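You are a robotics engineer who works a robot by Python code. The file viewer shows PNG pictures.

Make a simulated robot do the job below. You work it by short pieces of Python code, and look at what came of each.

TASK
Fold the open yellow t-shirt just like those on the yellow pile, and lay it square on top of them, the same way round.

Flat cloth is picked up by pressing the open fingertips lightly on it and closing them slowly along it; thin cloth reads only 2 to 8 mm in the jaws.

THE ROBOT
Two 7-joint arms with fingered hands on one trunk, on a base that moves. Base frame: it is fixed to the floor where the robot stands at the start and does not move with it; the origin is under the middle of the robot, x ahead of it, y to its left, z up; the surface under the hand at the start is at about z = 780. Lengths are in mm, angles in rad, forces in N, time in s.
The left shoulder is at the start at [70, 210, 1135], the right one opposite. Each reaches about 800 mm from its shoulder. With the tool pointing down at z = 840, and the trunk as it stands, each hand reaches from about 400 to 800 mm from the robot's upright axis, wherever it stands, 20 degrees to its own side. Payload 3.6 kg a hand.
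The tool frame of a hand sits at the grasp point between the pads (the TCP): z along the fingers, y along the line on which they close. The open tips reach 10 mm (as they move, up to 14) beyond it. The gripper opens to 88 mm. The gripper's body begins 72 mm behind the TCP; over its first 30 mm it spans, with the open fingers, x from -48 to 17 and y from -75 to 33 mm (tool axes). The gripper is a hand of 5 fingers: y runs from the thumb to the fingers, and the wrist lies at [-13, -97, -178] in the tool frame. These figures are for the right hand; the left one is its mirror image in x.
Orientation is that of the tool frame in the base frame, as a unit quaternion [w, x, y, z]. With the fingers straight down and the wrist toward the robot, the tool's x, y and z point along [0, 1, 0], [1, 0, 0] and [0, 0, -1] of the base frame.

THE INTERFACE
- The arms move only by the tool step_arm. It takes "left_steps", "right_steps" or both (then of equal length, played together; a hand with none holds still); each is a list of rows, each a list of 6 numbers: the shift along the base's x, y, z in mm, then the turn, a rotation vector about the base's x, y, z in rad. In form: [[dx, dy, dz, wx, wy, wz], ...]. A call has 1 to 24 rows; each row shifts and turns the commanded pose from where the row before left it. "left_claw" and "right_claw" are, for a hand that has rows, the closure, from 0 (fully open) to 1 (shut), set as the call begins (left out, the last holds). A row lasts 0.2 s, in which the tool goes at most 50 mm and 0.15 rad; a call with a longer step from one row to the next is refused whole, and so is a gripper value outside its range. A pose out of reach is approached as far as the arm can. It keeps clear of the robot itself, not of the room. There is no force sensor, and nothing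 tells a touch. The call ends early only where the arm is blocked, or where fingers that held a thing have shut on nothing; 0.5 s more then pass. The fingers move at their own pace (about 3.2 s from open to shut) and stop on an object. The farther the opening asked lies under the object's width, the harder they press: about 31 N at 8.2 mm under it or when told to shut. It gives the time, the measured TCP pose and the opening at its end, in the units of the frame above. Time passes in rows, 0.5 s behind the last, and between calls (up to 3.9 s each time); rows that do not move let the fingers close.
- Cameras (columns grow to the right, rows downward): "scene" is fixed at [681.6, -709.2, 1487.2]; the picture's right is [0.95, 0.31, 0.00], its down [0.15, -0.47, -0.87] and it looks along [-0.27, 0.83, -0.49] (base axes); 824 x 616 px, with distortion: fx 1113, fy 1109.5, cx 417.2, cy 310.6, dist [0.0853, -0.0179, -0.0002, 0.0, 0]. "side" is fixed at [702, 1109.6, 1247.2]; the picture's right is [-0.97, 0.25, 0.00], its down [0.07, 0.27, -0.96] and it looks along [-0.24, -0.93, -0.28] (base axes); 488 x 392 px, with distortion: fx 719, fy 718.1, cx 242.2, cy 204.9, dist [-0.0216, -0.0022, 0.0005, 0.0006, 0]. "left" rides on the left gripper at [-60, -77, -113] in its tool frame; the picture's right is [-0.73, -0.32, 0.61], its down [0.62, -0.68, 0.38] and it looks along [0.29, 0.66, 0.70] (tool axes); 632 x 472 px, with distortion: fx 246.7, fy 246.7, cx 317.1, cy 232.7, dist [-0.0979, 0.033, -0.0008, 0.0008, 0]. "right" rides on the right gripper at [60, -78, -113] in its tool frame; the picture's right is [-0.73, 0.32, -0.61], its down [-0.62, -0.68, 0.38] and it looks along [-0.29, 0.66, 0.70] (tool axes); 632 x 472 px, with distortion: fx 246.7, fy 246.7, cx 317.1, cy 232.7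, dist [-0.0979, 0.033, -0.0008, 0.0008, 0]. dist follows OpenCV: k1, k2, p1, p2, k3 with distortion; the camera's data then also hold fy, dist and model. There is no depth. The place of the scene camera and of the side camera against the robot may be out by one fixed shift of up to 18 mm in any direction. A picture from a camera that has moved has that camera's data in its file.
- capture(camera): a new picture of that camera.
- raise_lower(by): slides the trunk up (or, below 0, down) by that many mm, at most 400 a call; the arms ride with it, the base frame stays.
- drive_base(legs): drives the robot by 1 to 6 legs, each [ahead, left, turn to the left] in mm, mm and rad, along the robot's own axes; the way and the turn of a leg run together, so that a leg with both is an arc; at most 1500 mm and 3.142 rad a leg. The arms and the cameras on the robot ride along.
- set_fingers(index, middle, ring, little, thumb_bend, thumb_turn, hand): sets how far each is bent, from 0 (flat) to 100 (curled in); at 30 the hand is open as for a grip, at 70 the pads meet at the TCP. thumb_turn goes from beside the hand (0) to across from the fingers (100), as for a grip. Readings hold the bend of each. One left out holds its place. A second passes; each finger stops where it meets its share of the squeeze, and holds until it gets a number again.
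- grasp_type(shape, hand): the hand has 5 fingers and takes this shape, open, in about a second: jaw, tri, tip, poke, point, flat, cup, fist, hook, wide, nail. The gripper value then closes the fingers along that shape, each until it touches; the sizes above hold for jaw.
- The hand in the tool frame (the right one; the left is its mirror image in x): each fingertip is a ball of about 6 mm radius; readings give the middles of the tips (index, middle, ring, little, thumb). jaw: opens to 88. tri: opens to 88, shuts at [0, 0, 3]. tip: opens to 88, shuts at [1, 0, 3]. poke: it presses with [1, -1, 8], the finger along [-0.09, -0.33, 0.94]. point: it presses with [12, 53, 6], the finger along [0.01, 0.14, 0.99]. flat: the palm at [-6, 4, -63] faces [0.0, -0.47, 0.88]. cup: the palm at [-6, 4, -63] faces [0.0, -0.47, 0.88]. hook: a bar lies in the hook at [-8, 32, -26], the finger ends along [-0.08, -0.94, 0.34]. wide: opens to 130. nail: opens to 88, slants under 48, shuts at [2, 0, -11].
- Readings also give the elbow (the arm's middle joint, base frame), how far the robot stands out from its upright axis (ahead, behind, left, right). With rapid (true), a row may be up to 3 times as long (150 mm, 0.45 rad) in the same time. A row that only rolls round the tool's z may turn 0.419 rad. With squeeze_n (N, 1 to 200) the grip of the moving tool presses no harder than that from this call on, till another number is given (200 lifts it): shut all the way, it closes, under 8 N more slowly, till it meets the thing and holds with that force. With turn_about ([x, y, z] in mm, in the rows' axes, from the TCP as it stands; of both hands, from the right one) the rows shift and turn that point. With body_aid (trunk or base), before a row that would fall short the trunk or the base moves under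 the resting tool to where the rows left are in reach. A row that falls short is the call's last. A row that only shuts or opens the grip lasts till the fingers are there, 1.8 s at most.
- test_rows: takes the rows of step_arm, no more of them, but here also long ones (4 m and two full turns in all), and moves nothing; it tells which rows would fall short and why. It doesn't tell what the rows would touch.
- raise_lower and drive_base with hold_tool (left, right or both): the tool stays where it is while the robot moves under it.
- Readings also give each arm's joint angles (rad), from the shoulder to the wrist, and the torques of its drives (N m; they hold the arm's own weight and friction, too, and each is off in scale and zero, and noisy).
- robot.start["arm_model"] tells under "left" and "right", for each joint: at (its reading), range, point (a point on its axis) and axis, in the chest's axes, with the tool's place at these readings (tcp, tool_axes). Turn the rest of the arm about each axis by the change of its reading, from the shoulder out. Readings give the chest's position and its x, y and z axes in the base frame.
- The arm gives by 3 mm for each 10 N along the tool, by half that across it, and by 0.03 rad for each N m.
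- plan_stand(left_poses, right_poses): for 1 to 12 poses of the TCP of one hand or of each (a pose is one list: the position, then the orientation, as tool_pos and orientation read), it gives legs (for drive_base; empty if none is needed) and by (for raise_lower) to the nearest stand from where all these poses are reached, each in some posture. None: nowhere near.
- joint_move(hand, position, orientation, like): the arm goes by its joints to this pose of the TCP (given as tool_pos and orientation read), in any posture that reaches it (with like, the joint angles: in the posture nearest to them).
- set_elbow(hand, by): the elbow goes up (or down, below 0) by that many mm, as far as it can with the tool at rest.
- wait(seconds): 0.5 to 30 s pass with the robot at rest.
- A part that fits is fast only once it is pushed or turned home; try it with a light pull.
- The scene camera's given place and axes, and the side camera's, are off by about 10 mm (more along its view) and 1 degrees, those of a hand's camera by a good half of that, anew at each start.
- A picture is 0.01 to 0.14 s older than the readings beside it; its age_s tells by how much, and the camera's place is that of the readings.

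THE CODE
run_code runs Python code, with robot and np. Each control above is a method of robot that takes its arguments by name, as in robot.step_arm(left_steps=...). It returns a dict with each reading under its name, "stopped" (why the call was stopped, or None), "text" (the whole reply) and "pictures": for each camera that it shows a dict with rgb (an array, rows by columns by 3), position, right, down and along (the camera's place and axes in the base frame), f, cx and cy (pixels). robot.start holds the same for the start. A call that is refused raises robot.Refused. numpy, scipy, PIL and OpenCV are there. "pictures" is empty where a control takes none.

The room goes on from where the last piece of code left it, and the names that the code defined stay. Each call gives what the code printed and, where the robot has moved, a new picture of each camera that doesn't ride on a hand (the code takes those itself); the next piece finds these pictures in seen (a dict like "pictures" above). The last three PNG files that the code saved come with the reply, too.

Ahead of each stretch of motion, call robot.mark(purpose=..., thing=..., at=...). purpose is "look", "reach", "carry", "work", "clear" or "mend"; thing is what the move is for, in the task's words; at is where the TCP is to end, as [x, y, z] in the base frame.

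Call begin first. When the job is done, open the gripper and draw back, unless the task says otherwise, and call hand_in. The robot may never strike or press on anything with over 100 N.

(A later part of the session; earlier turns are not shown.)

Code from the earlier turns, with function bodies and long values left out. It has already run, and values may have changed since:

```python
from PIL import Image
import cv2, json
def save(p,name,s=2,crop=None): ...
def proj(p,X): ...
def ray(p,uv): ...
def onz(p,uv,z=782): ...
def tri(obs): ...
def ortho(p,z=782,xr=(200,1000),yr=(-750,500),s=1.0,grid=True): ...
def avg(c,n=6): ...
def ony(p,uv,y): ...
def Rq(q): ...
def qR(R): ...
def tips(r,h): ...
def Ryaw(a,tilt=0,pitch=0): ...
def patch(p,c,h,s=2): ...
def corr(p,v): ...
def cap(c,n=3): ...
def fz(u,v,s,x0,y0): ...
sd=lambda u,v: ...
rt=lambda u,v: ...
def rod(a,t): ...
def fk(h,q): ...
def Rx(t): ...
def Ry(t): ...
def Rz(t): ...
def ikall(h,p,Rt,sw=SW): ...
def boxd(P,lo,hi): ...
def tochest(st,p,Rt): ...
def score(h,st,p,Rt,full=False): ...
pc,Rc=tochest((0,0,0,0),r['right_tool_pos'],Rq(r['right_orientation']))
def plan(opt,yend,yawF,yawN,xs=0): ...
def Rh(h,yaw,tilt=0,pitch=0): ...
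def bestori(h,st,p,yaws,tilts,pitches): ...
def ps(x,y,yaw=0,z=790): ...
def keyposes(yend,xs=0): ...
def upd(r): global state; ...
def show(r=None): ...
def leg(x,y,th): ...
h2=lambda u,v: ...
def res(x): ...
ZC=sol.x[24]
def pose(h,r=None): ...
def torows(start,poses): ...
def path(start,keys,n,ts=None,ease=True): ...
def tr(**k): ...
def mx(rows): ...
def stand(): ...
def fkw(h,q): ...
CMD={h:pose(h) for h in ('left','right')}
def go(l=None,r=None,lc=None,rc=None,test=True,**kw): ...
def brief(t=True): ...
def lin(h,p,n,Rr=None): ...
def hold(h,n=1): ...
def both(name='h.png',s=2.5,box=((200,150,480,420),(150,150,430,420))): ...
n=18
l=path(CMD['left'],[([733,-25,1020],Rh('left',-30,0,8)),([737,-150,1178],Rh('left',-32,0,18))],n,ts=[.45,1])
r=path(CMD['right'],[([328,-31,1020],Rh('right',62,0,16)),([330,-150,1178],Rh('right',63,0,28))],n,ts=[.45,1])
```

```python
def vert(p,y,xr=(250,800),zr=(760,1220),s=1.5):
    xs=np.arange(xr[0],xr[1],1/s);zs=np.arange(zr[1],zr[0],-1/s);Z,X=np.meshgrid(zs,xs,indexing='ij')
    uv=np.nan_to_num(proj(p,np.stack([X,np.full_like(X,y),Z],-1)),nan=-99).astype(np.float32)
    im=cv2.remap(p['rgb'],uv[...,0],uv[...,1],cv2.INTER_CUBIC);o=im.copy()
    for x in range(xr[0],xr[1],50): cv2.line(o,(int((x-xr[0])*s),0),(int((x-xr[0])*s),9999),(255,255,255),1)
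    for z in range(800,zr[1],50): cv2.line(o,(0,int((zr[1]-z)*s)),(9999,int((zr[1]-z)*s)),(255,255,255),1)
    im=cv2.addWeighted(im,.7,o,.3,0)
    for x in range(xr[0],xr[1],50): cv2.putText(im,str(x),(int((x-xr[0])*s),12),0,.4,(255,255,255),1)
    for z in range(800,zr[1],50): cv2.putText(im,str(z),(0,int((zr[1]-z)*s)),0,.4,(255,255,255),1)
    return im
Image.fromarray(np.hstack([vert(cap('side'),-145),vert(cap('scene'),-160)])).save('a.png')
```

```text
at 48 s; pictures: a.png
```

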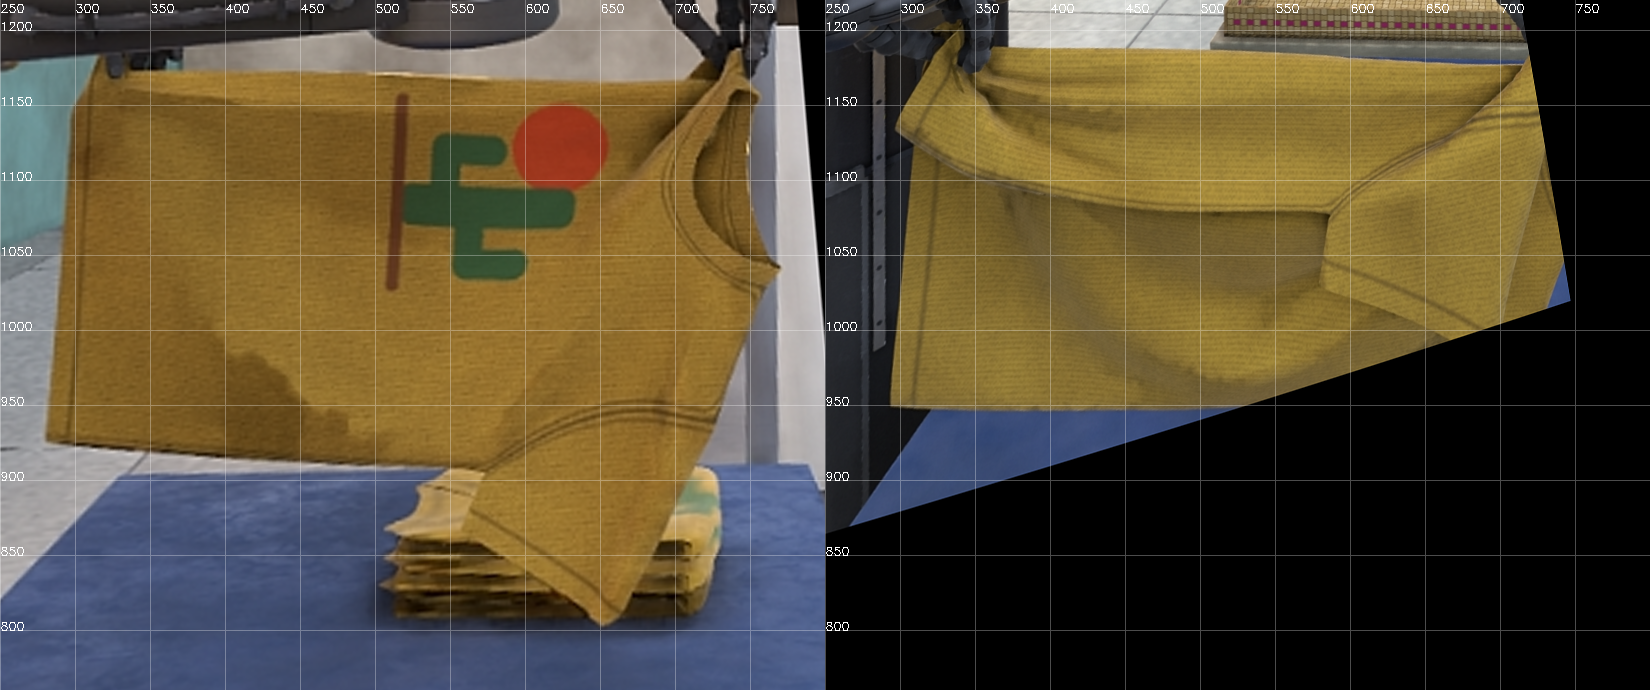

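```python
robot.mark(purpose='work',thing='open yellow t-shirt',at=[330,228,800])
YZ=[(-110,1150),(-10,1055),(95,950),(185,855),(214,822)]
kl=[([737,y+dy,z],Rh('left',a,0,p)) for (y,z),dy,a,p in zip(YZ,(0,0,0,0,0),(-32,-30,-28,-24,-22),(16,12,8,4,2))]
kr=[([330,y,z],Rh('right',a,0,p)) for (y,z),a,p in zip(YZ,(63,65,60,42,35),(27,21,12,3,0))]
d=np.linalg.norm(np.diff(np.array([(-150,1178)]+YZ),axis=0),axis=1);ts=np.cumsum(d)/d.sum()
n=24
l=path(CMD['left'],kl,n,ts);r=path(CMD['right'],kr,n,ts)
print(mx(torows(CMD['right'],r)),mx(torows(CMD['left'],l)))
tr(left_steps=torows(CMD['left'],kl+[([737,232,799],kl[-1][1])]),right_steps=torows(CMD['right'],kr+[([330,232,799],Rh('right',30))]))
go(l,r)
save(cap('left',1),'l.png');save(cap('right',1),'r.png')
A=cap('scene',2);B=cap('side',2)
Image.fromarray(np.hstack([ortho(p,ZC,(230,830),(-200,400),1.3) for p in (A,B)])).save('a.png')
```

```text
(np.float64(23.3), np.float64(0.069)) (np.float64(23.3), np.float64(0.025))
every row is in reach
left [737.2 214.3 822.1] err [0.2 0.3 0.1] rot [-0.002 -0.002 -0.002] w 0.0 tipz [817.4 817.7 822.  831.7 821. ]
    bend [65.0, 71.0, 72.0, 72.0, 72.0, 100.0] tq [7.01, 4.77, 2.97, 0.97, -0.19, 0.0, 0.04]
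right [329.  214.  822.3] err [-1.   0.   0.3] rot [0.    0.004 0.006] w 0.0 tipz [817.9 819.8 822.3 832.2 820.6]
    bend [64.0, 72.0, 72.0, 72.0, 70.0, 100.0] tq [5.75, -5.33, 3.92, 4.62, -0.17, 0.33, 0.0]
t 54.8 chest [113.1, 168.7, 1238.8]
at 57 s; pictures: scene, side, l.png, r.png, a.png
```

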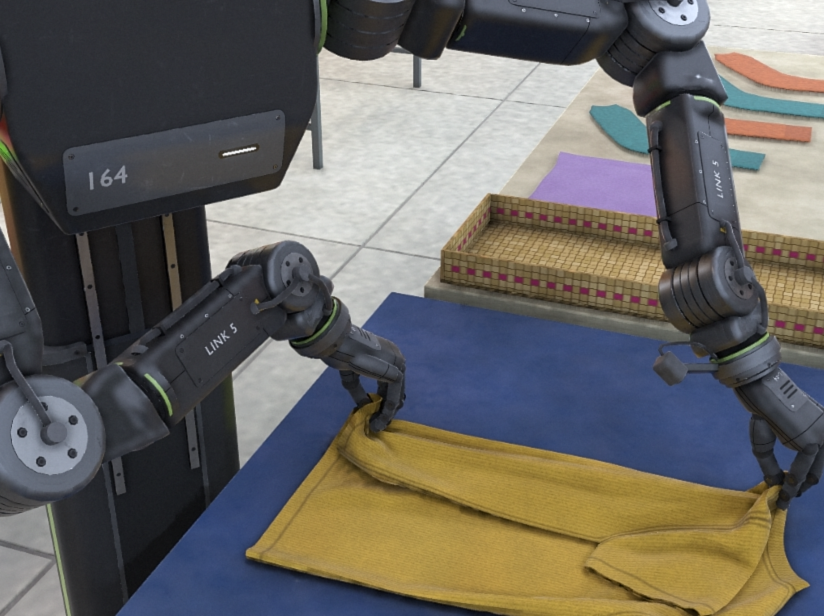

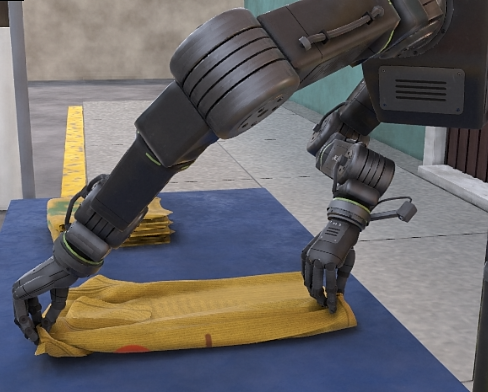

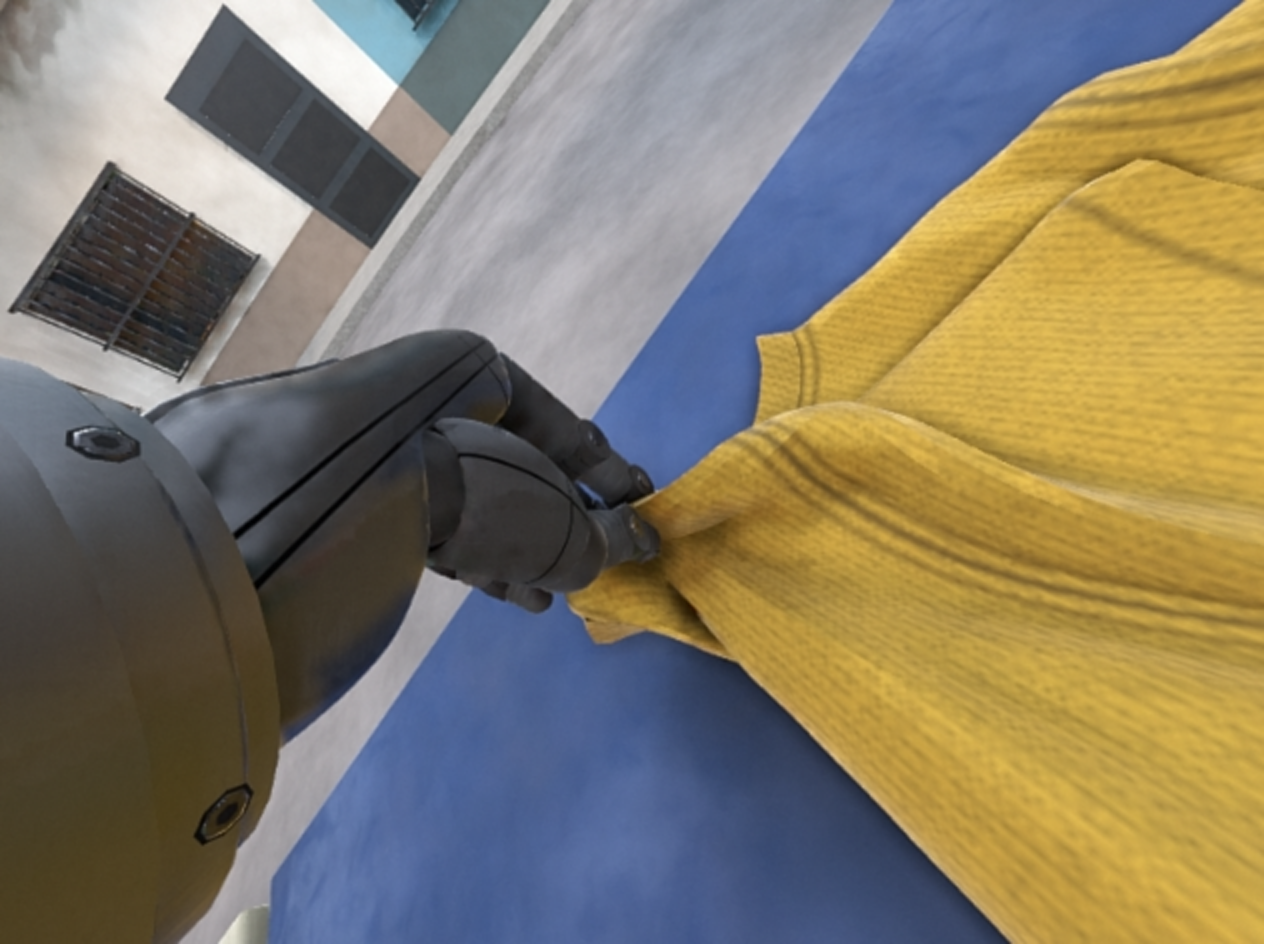

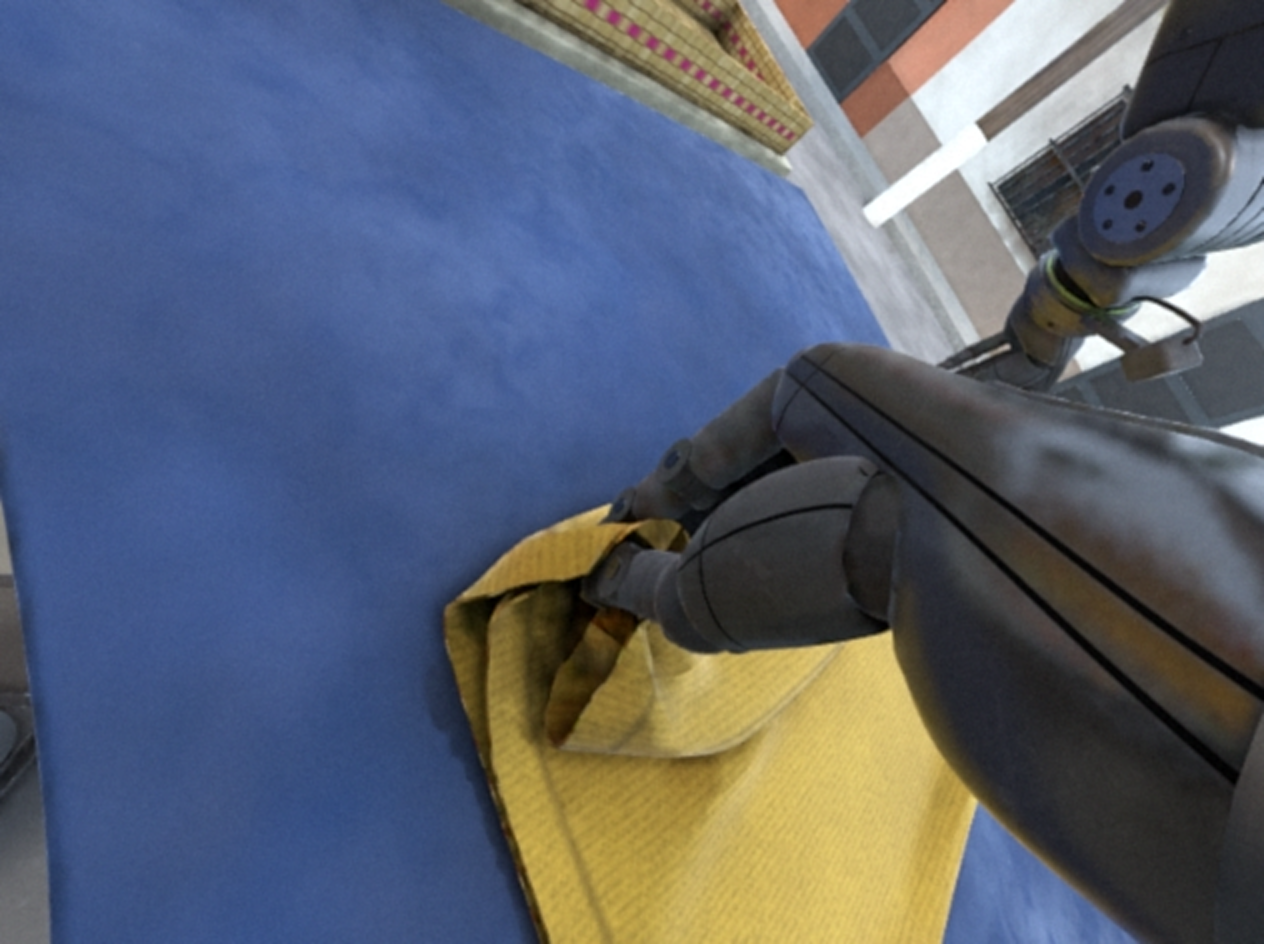

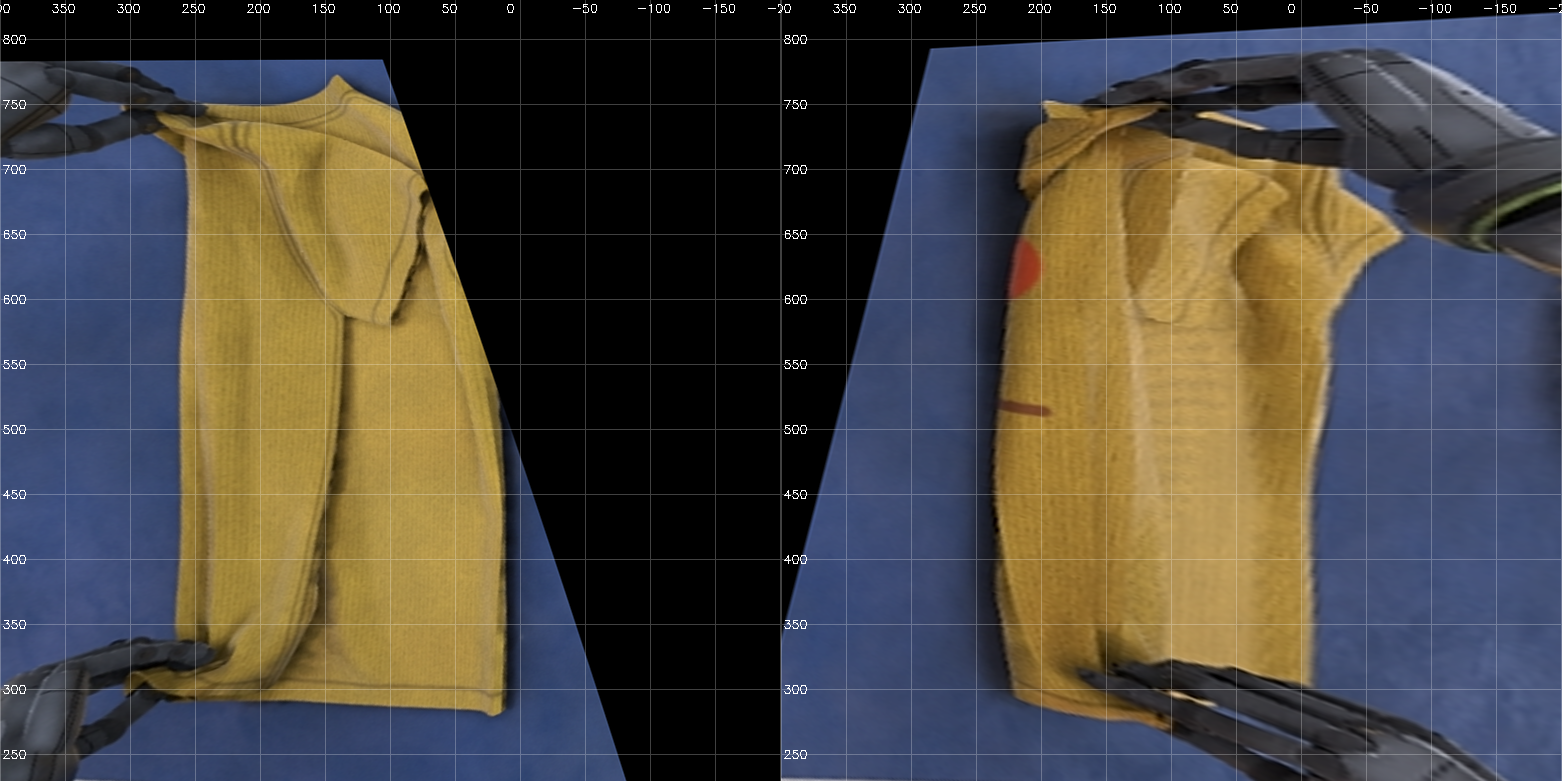

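```python
B=cap('side',5);save(B,'a.png',6,(10,250,240,370))
A=cap('scene',3);save(A,'b.png',3,(440,430,824,616))
Lc=cap('left',3);Image.fromarray(ortho(Lc,786,(520,820),(-160,280),3)).save('c.png')
```

```text
at 63 s; pictures: a.png, b.png, c.png
```

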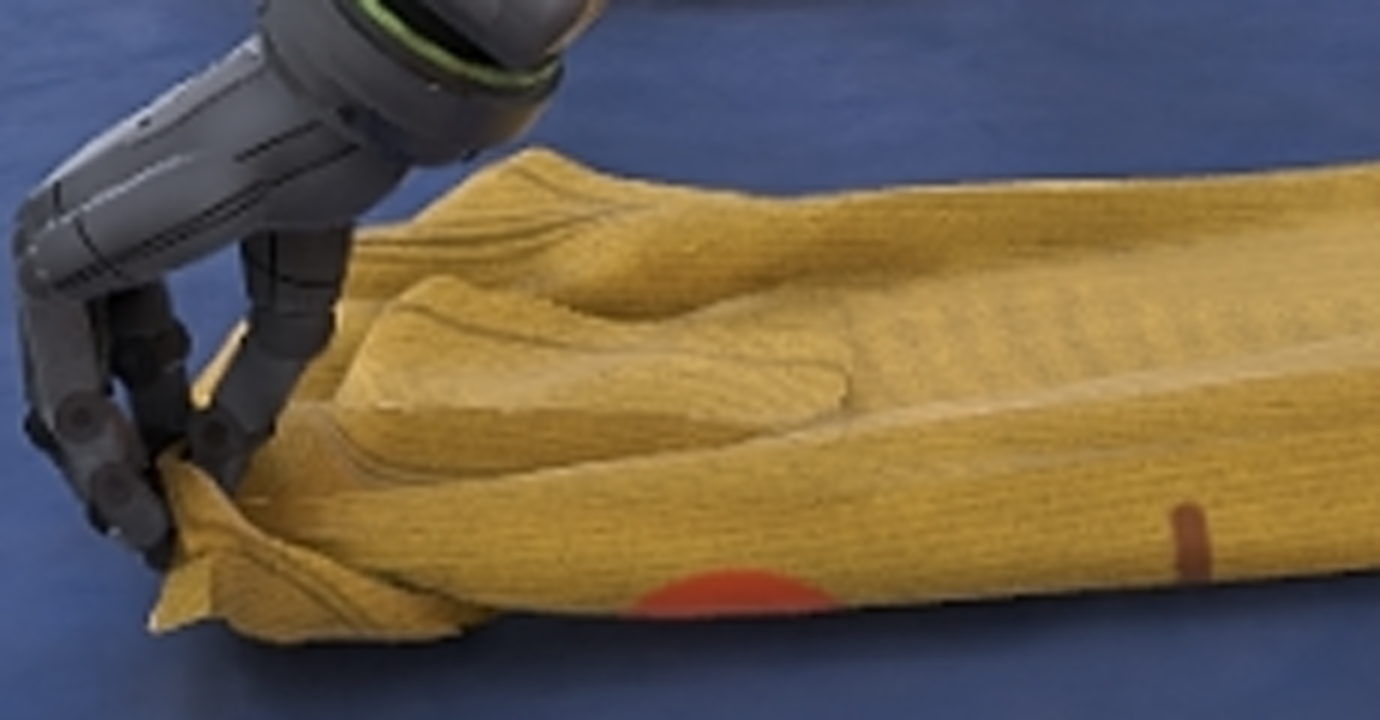

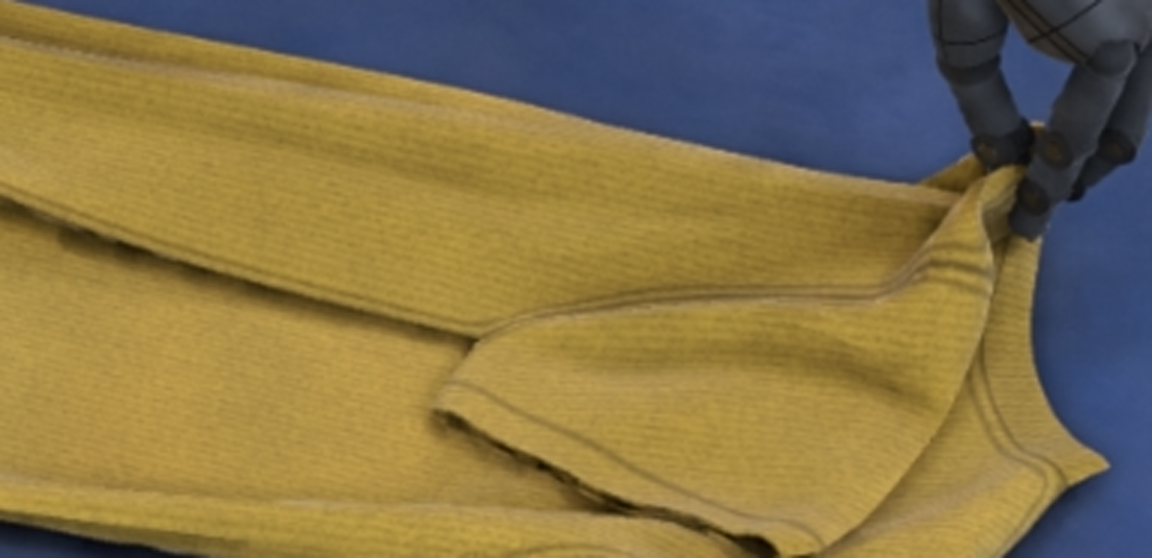

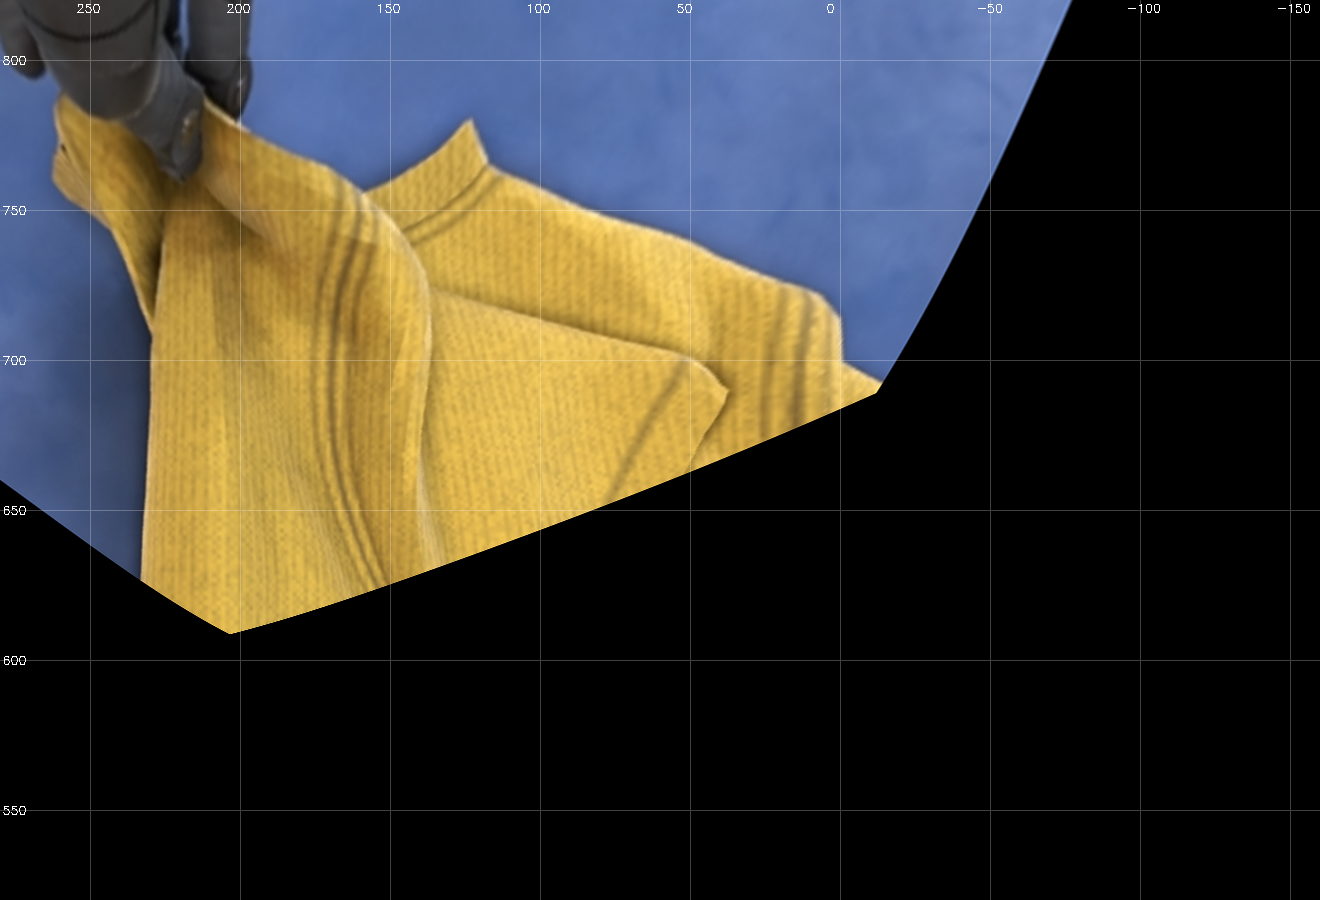

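```python
for ye in (270,290,310):
  for x in (330,350):
    for yaw,tilt in ((35,0),(45,10),(55,20)):
        kr=[([x,ye-15,818],Rh('right',yaw,tilt)),([x,ye,800],Rh('right',yaw,tilt))]
        kl=[([x+407,ye-15,818],CMD['left'][1]),([x+407,ye,800],CMD['left'][1])]
        t=robot.test_rows(left_steps=torows(CMD['left'],kl),right_steps=torows(CMD['right'],kr))['text'].split('\n')[0]
        print(ye,x,yaw,tilt,round(float(score('right',stand(),*kr[-1])),2),t[:150])
show()
```

```text
270 330 35 0 0.02 every row is in reach
270 330 45 10 0.01 every row is in reach
270 330 55 20 0.04 every row is in reach
270 350 35 0 -0.02 every row is in reach
270 350 45 10 -0.03 every row is in reach
270 350 55 20 -0.01 every row is in reach
290 330 35 0 -0.03 every row is in reach
290 330 45 10 -0.04 every row is in reach
290 330 55 20 -0.02 every row is in reach
290 350 35 0 -0.07 right hand would fall short: row 2 (row 2: the arm would meet the robot's body; short by 24.0 mm and 0.0 rad; the last pose is in reach with the trunk
290 350 45 10 -0.08 right hand would fall short: row 2 (row 2: the arm would meet the robot's body; short by 10.0 mm and 0.0 rad; the last pose is in reach with the trunk
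290 350 55 20 -0.06 every row is in reach
310 330 35 0 -0.08 right hand would fall short: row 2 (row 2: the arm would meet the robot's body; short by 12.0 mm and 0.0 rad; the last pose is in reach with the trunk
310 330 45 10 -0.09 right hand would fall short: row 2 (row 2: the arm would meet the robot's body; short by 19.0 mm and 0.0 rad; the last pose is in reach with the trunk
310 330 55 20 -0.07 every row is in reach
310 350 35 0 -0.13 right hand would fall short: row 1, 2 (row 1: the arm would meet the robot's body; short by 21.0 mm and 0.0 rad; no clear posture reaches the last pos
310 350 45 10 -0.14 right hand would fall short: row 1, 2 (row 1: the arm would meet the robot's body; short by 25.0 mm and 0.07 rad; no clear posture reaches the last po
310 350 55 20 -0.12 right hand would fall short: row 1, 2 (row 1: the arm would meet the robot's body; short by 5.0 mm and 0.035 rad; the last pose is in reach with the t
left [737.2, 214.3, 822.1] [0.016, 0.829, 0.558, 0.01] w 0.0 q [0.969, 1.349, -1.688, 1.772, 0.332, -0.63, 1.52] elbow [540.0, 467.0, 1182.0]
right [329.0, 214.0, 822.3] [-0.002, 0.459, 0.888, -0.001] w 0.0 q [0.654, 0.023, -1.902, 1.984, 0.152, -1.232, 0.82] elbow [184.0, -136.0, 989.0]
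t 54.8 base [109.2, 163.8, -0.677] chest [113.1, 168.7, 1238.8]
at 68 s; pictures: scene, side
```

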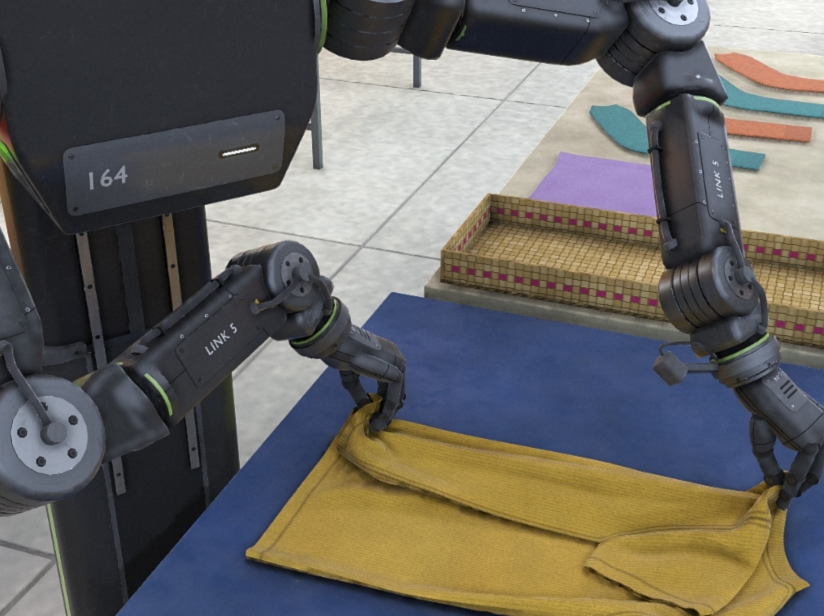

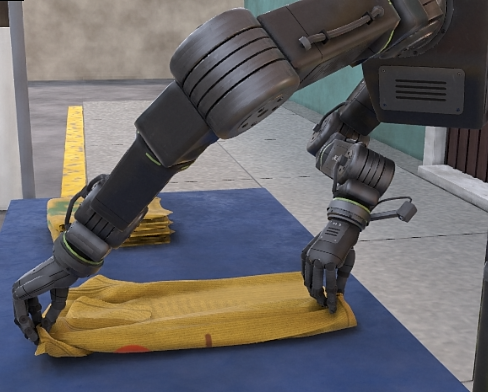

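```python
robot.mark(purpose='work',thing='open yellow t-shirt',at=[735,300,815])
n=8
go(lin('left',[735,296,816],n,Rh('left',-16,0,2)),lin('right',[330,256,816],n,Rh('right',37,3,0)))
B=cap('side',2);A=cap('scene',2)
Image.fromarray(np.hstack([ortho(p,ZC,(230,830),(-150,400),1.4) for p in (A,B)])).save('a.png')
save(B,'b.png',5,(0,250,260,392))
```

```text
left [734.9 296.1 815.9] err [-0.1  0.1 -0.1] rot [-0.005  0.003 -0.002] w 0.0 tipz [811.2 812.1 815.7 825.4 814.8]
    bend [64.0, 71.0, 72.0, 72.0, 72.0, 100.0] tq [4.43, 5.77, 2.38, 0.06, -0.26, -0.38, 0.06]
right [328.5 256.3 817. ] err [-1.5  0.3  1. ] rot [0.002 0.002 0.   ] w 0.0 tipz [812.3 814.9 818.2 828.8 815.1]
    bend [64.0, 72.0, 72.0, 72.0, 70.0, 100.0] tq [3.73, -6.96, 2.98, 5.39, -0.19, 0.26, -0.01]
t 70.2 chest [112.6, 169.3, 1239.9]
at 71 s; pictures: scene, side, a.png, b.png
```

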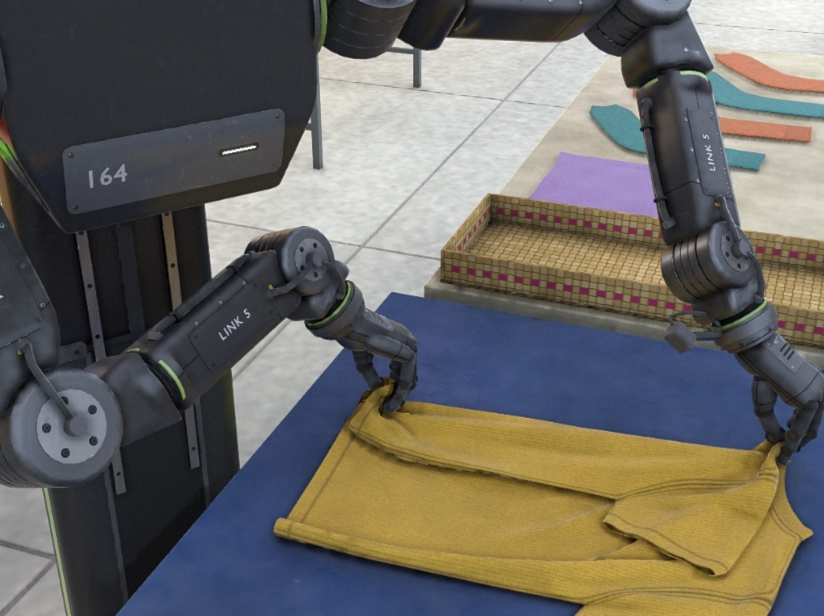

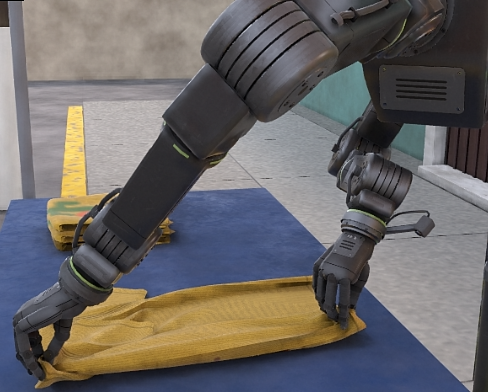

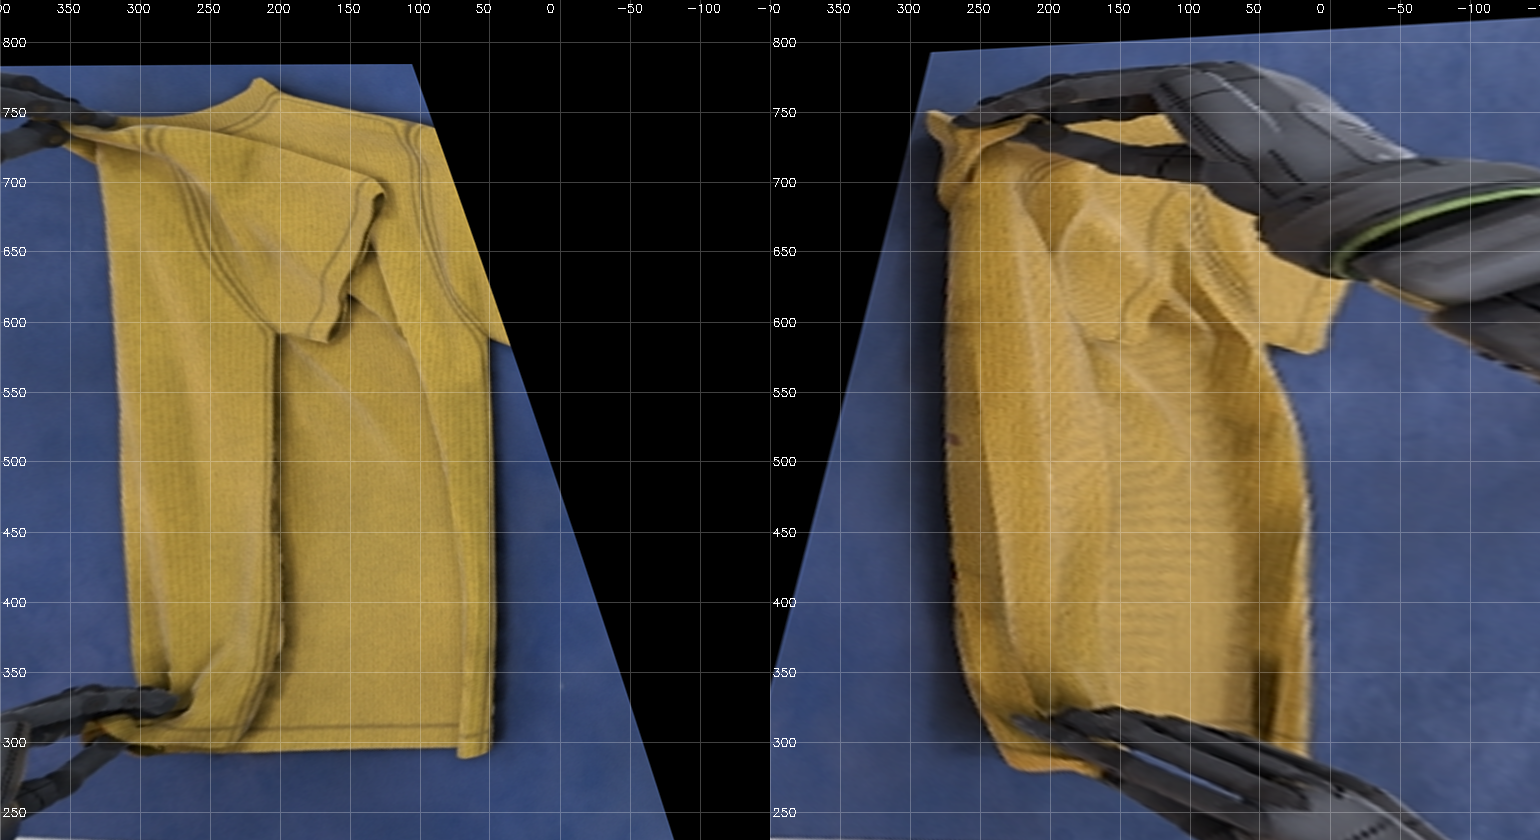

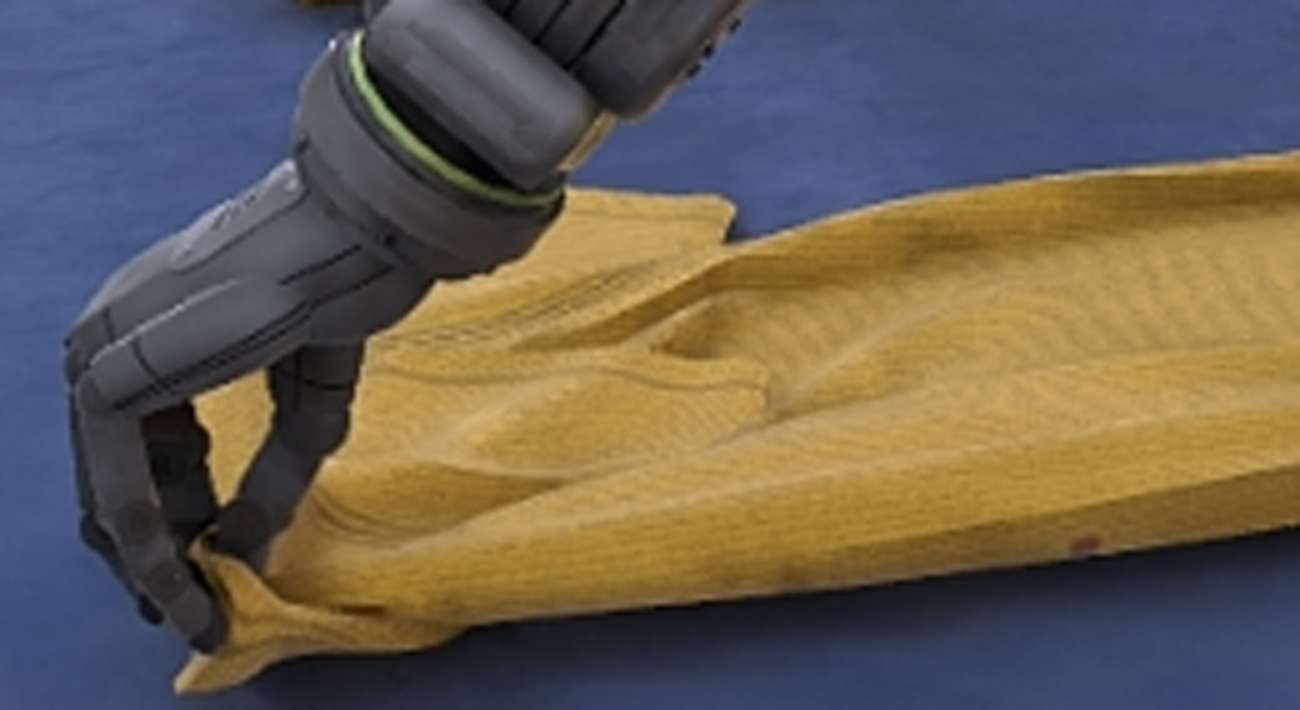

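```python
go(lin('left',[735,303,803],3),lin('right',[330,263,803],3,Rh('right',35,3,0)))
robot.mark(purpose='clear',thing='open yellow t-shirt',at=[300,250,806])
n=8
go(path(CMD['left'],[([760,300,805],CMD['left'][1])],n,ease=False),path(CMD['right'],[([305,255,805],Rh('right',30,0,0))],n,ease=False),.5,.5)
both()
A=cap('scene',2);save(A,'a.png',2.5,(240,340,824,616))
```

```text
left [735.1 303.2 803.5] err [0.1 0.2 0.5] rot [-0.002  0.002 -0.002] w 0.0 tipz [798.8 799.7 803.3 813.1 802.6]
    bend [64.0, 71.0, 72.0, 72.0, 72.0, 100.0] tq [4.8, 5.61, 2.42, -0.13, -0.21, -0.33, 0.08]
right [328.4 263.  804.5] err [-1.6  0.   1.5] rot [0.002 0.004 0.004] w 0.0 tipz [799.8 802.4 805.7 816.2 802.6]
    bend [64.0, 72.0, 72.0, 72.0, 70.0, 100.0] tq [2.89, -6.31, 2.47, 5.23, 0.01, 0.54, -0.08]
t 76.0 chest [112.6, 169.2, 1239.8]
left [760.  299.7 804.7] err [ 0.  -0.3 -0.3] rot [-0.002  0.002 -0.002] w 44.8 tipz [801.5 802.5 805.9 816.1 801.1]
    bend [50.0, 50.0, 50.0, 50.0, 50.0, 100.0] tq [5.85, 5.39, 2.54, 0.14, -0.13, -0.05, 0.09]
right [304.  254.9 805.6] err [-1.  -0.1  0.6] rot [0.005 0.001 0.002] w 44.2 tipz [802.4 802.2 805.4 816.  802.7]
    bend [50.0, 50.0, 50.0, 50.0, 51.0, 100.0] tq [1.25, -5.18, 1.7, 6.32, -0.22, 0.53, 0.08]
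t 78.1 chest [112.6, 169.3, 1239.0]
at 78 s; pictures: scene, side, h.png, a.png
```

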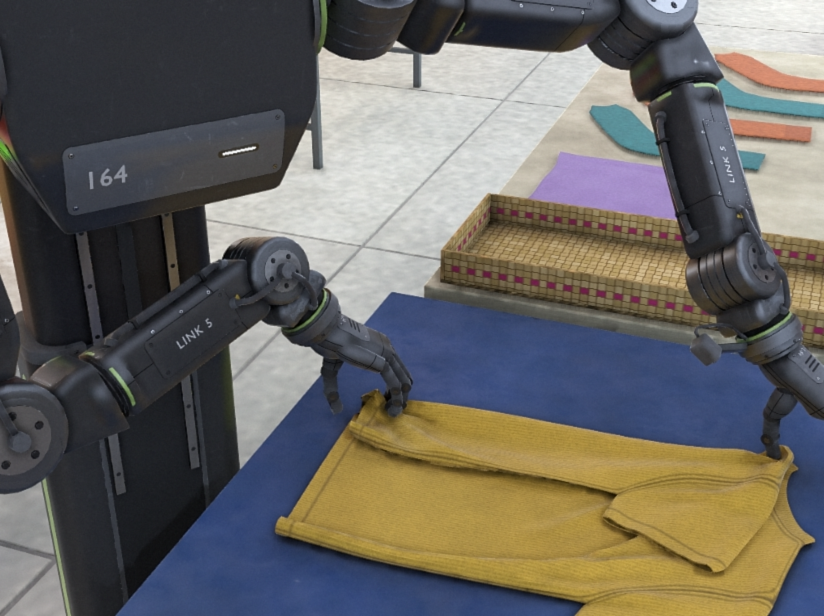

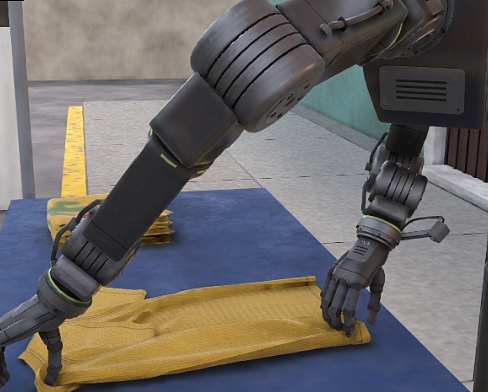

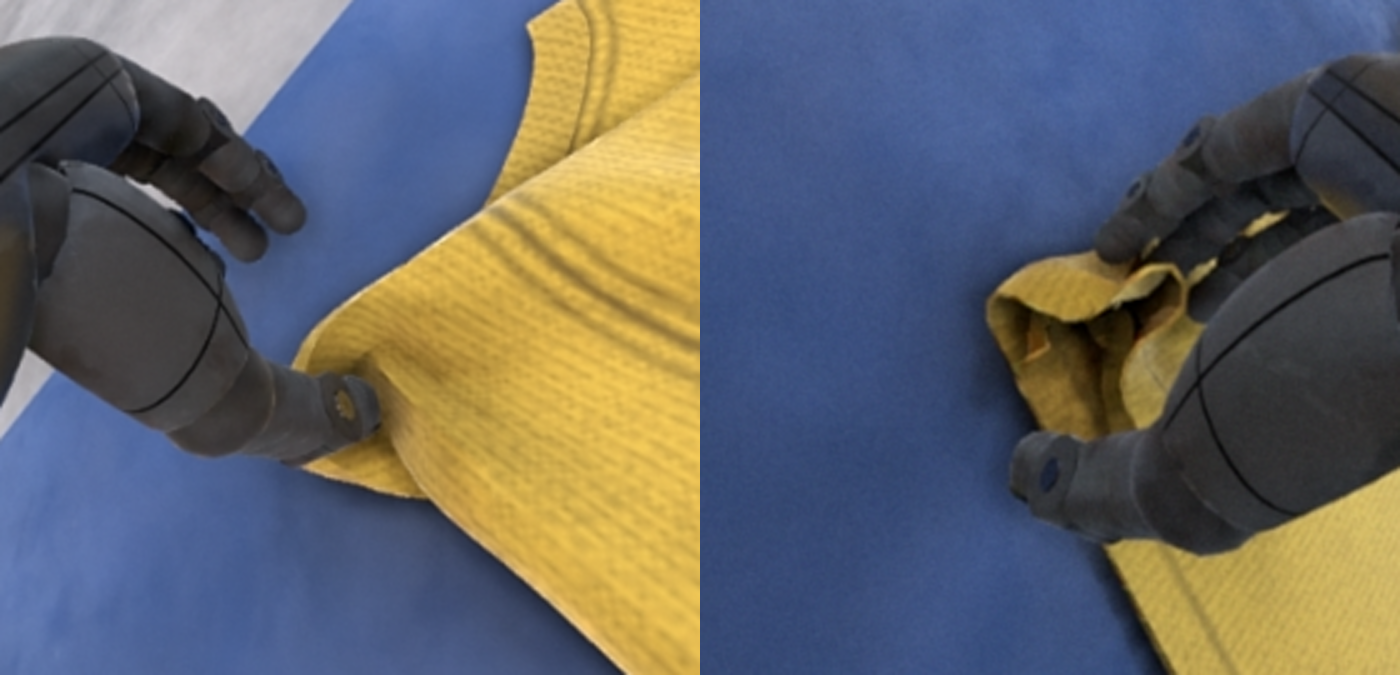

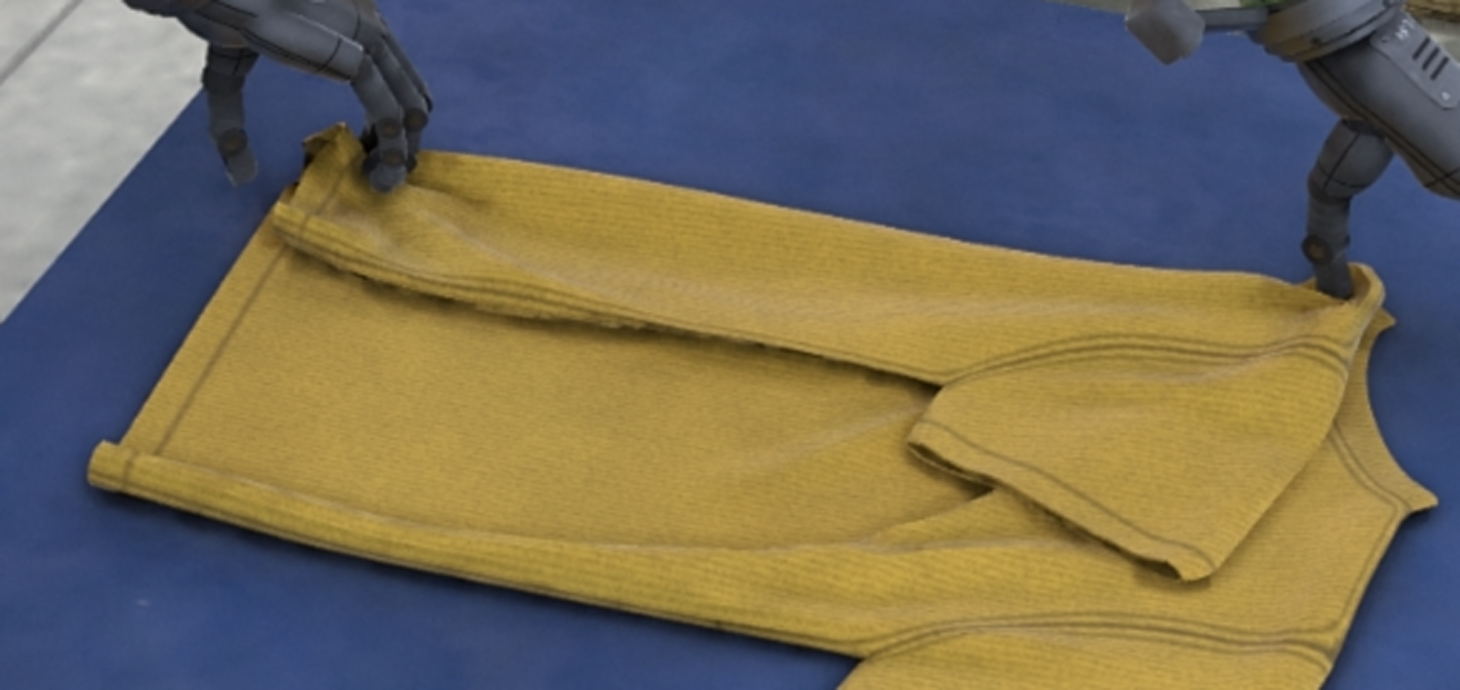

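```python
robot.mark(purpose='reach',thing='open yellow t-shirt',at=[310,80,880])
n=15
l=path(CMD['left'],[([776,298,812],CMD['left'][1]),([778,285,850],Rh('left',-20)),([720,120,930],Rh('left',-70))],n,ts=[.1,.25,1])
r=path(CMD['right'],[([291,249,812],CMD['right'][1]),([290,232,850],Rh('right',36)),([305,75,900],Rh('right',70))],n,ts=[.1,.25,1])
print(mx(torows(CMD['right'],r)),mx(torows(CMD['left'],l)))
go(l,r)
A=cap('scene',2);B=cap('side',2);Lc=cap('left');Rc=cap('right')
Image.fromarray(np.hstack([ortho(p,786,(250,820),(-120,380),1.6) for p in (A,B)])).save('a.png')
save(Lc,'l.png');save(Rc,'r.png')
```

```text
(np.float64(24.6), np.float64(0.061)) (np.float64(25.1), np.float64(0.09))
right hand would fall short: row 6, 7, 8, 9, 10, 11, 12, 13, 14, 15 (row 6: the arm would meet the robot's body; short by 5.0 mm and 0.017 rad; another posture of the arm reaches the last pose; with body_aid the robot looks for a place from which the rows are in reach)
left fingertips at the last pose, as now bent (base frame): [[725.0, 92.0, 925.0], [738.0, 97.0, 926.0], [752.0, 102.0, 929.0], [764.0, 104.0, 939.0], [710.0, 147.0, 927.0]]
right fingertips at the last pose, as now bent (base frame): [[309.0, 103.0, 898.0], [322.0, 98.0, 897.0], [335.0, 94.0, 900.0], [348.0, 91.0, 910.0], [294.0, 48.0, 897.0]]
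Traceback (most recent call last):
  File "code36", line 7, in <module>
    go(l,r)
    ~~^^^^^
  File "code18", line 11, in go
    if 'fall short' in t['text']: print(t['text']);raise RuntimeError('short')
                                                   ^^^^^^^^^^^^^^^^^^^^^^^^^^^
RuntimeError: short
at 78 s; pictures: scene, side
```

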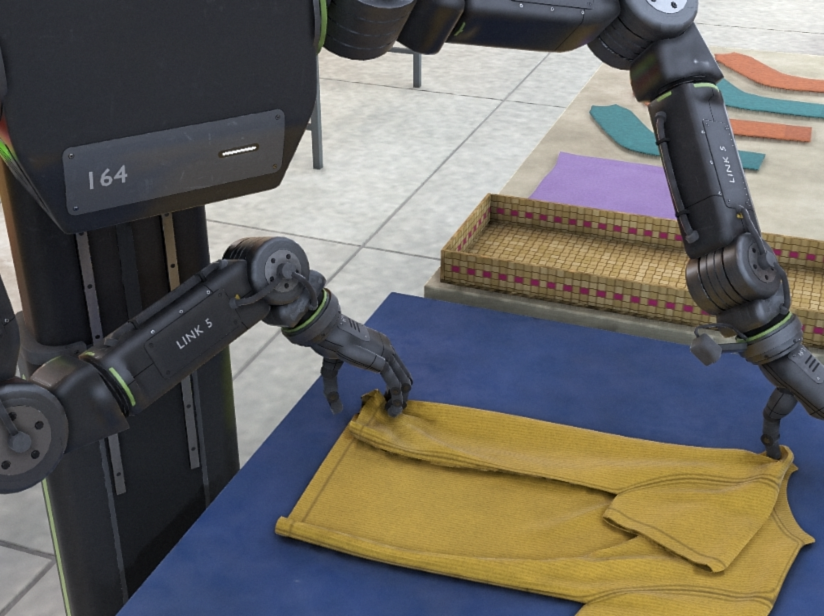

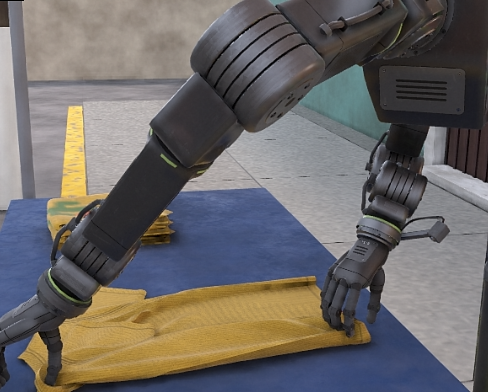

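```python
n=9
l=path(CMD['left'],[([776,298,812],CMD['left'][1]),([778,290,845],Rh('left',-20)),([765,250,890],Rh('left',-35))],n,ts=[.2,.5,1])
r=path(CMD['right'],[([294,250,812],Rh('right',36)),([296,238,836],Rh('right',48)),([305,195,850],Rh('right',62))],n,ts=[.2,.5,1])
print(mx(torows(CMD['right'],r)),mx(torows(CMD['left'],l)))
go(l,r)
A=cap('scene',2);B=cap('side',2);Lc=cap('left');Rc=cap('right')
Image.fromarray(np.hstack([ortho(p,786,(250,820),(-120,380),1.6) for p in (A,B)])).save('a.png')
save(Lc,'l.png');save(Rc,'r.png')
```

```text
(np.float64(14.5), np.float64(0.1)) (np.float64(18.3), np.float64(0.075))
left [765.5 250.4 889.9] err [ 0.5  0.4 -0.1] rot [0.002 0.001 0.   ] w 44.8 tipz [885.7 886.8 890.2 900.4 887.4]
    bend [50.0, 50.0, 50.0, 50.0, 50.0, 100.0] tq [5.31, 3.38, 3.39, 0.45, -0.16, 0.51, 0.12]
right [303.7 194.8 851. ] err [-1.3 -0.2  1. ] rot [0.001 0.004 0.002] w 44.0 tipz [847.7 848.3 850.8 861.4 848.1]
    bend [51.0, 51.0, 50.0, 50.0, 51.0, 100.0] tq [6.29, -3.72, 3.25, 5.13, 0.11, 0.44, 0.03]
t 80.4 chest [112.8, 168.9, 1239.4]
at 81 s; pictures: scene, side, a.png, l.png, r.png
```

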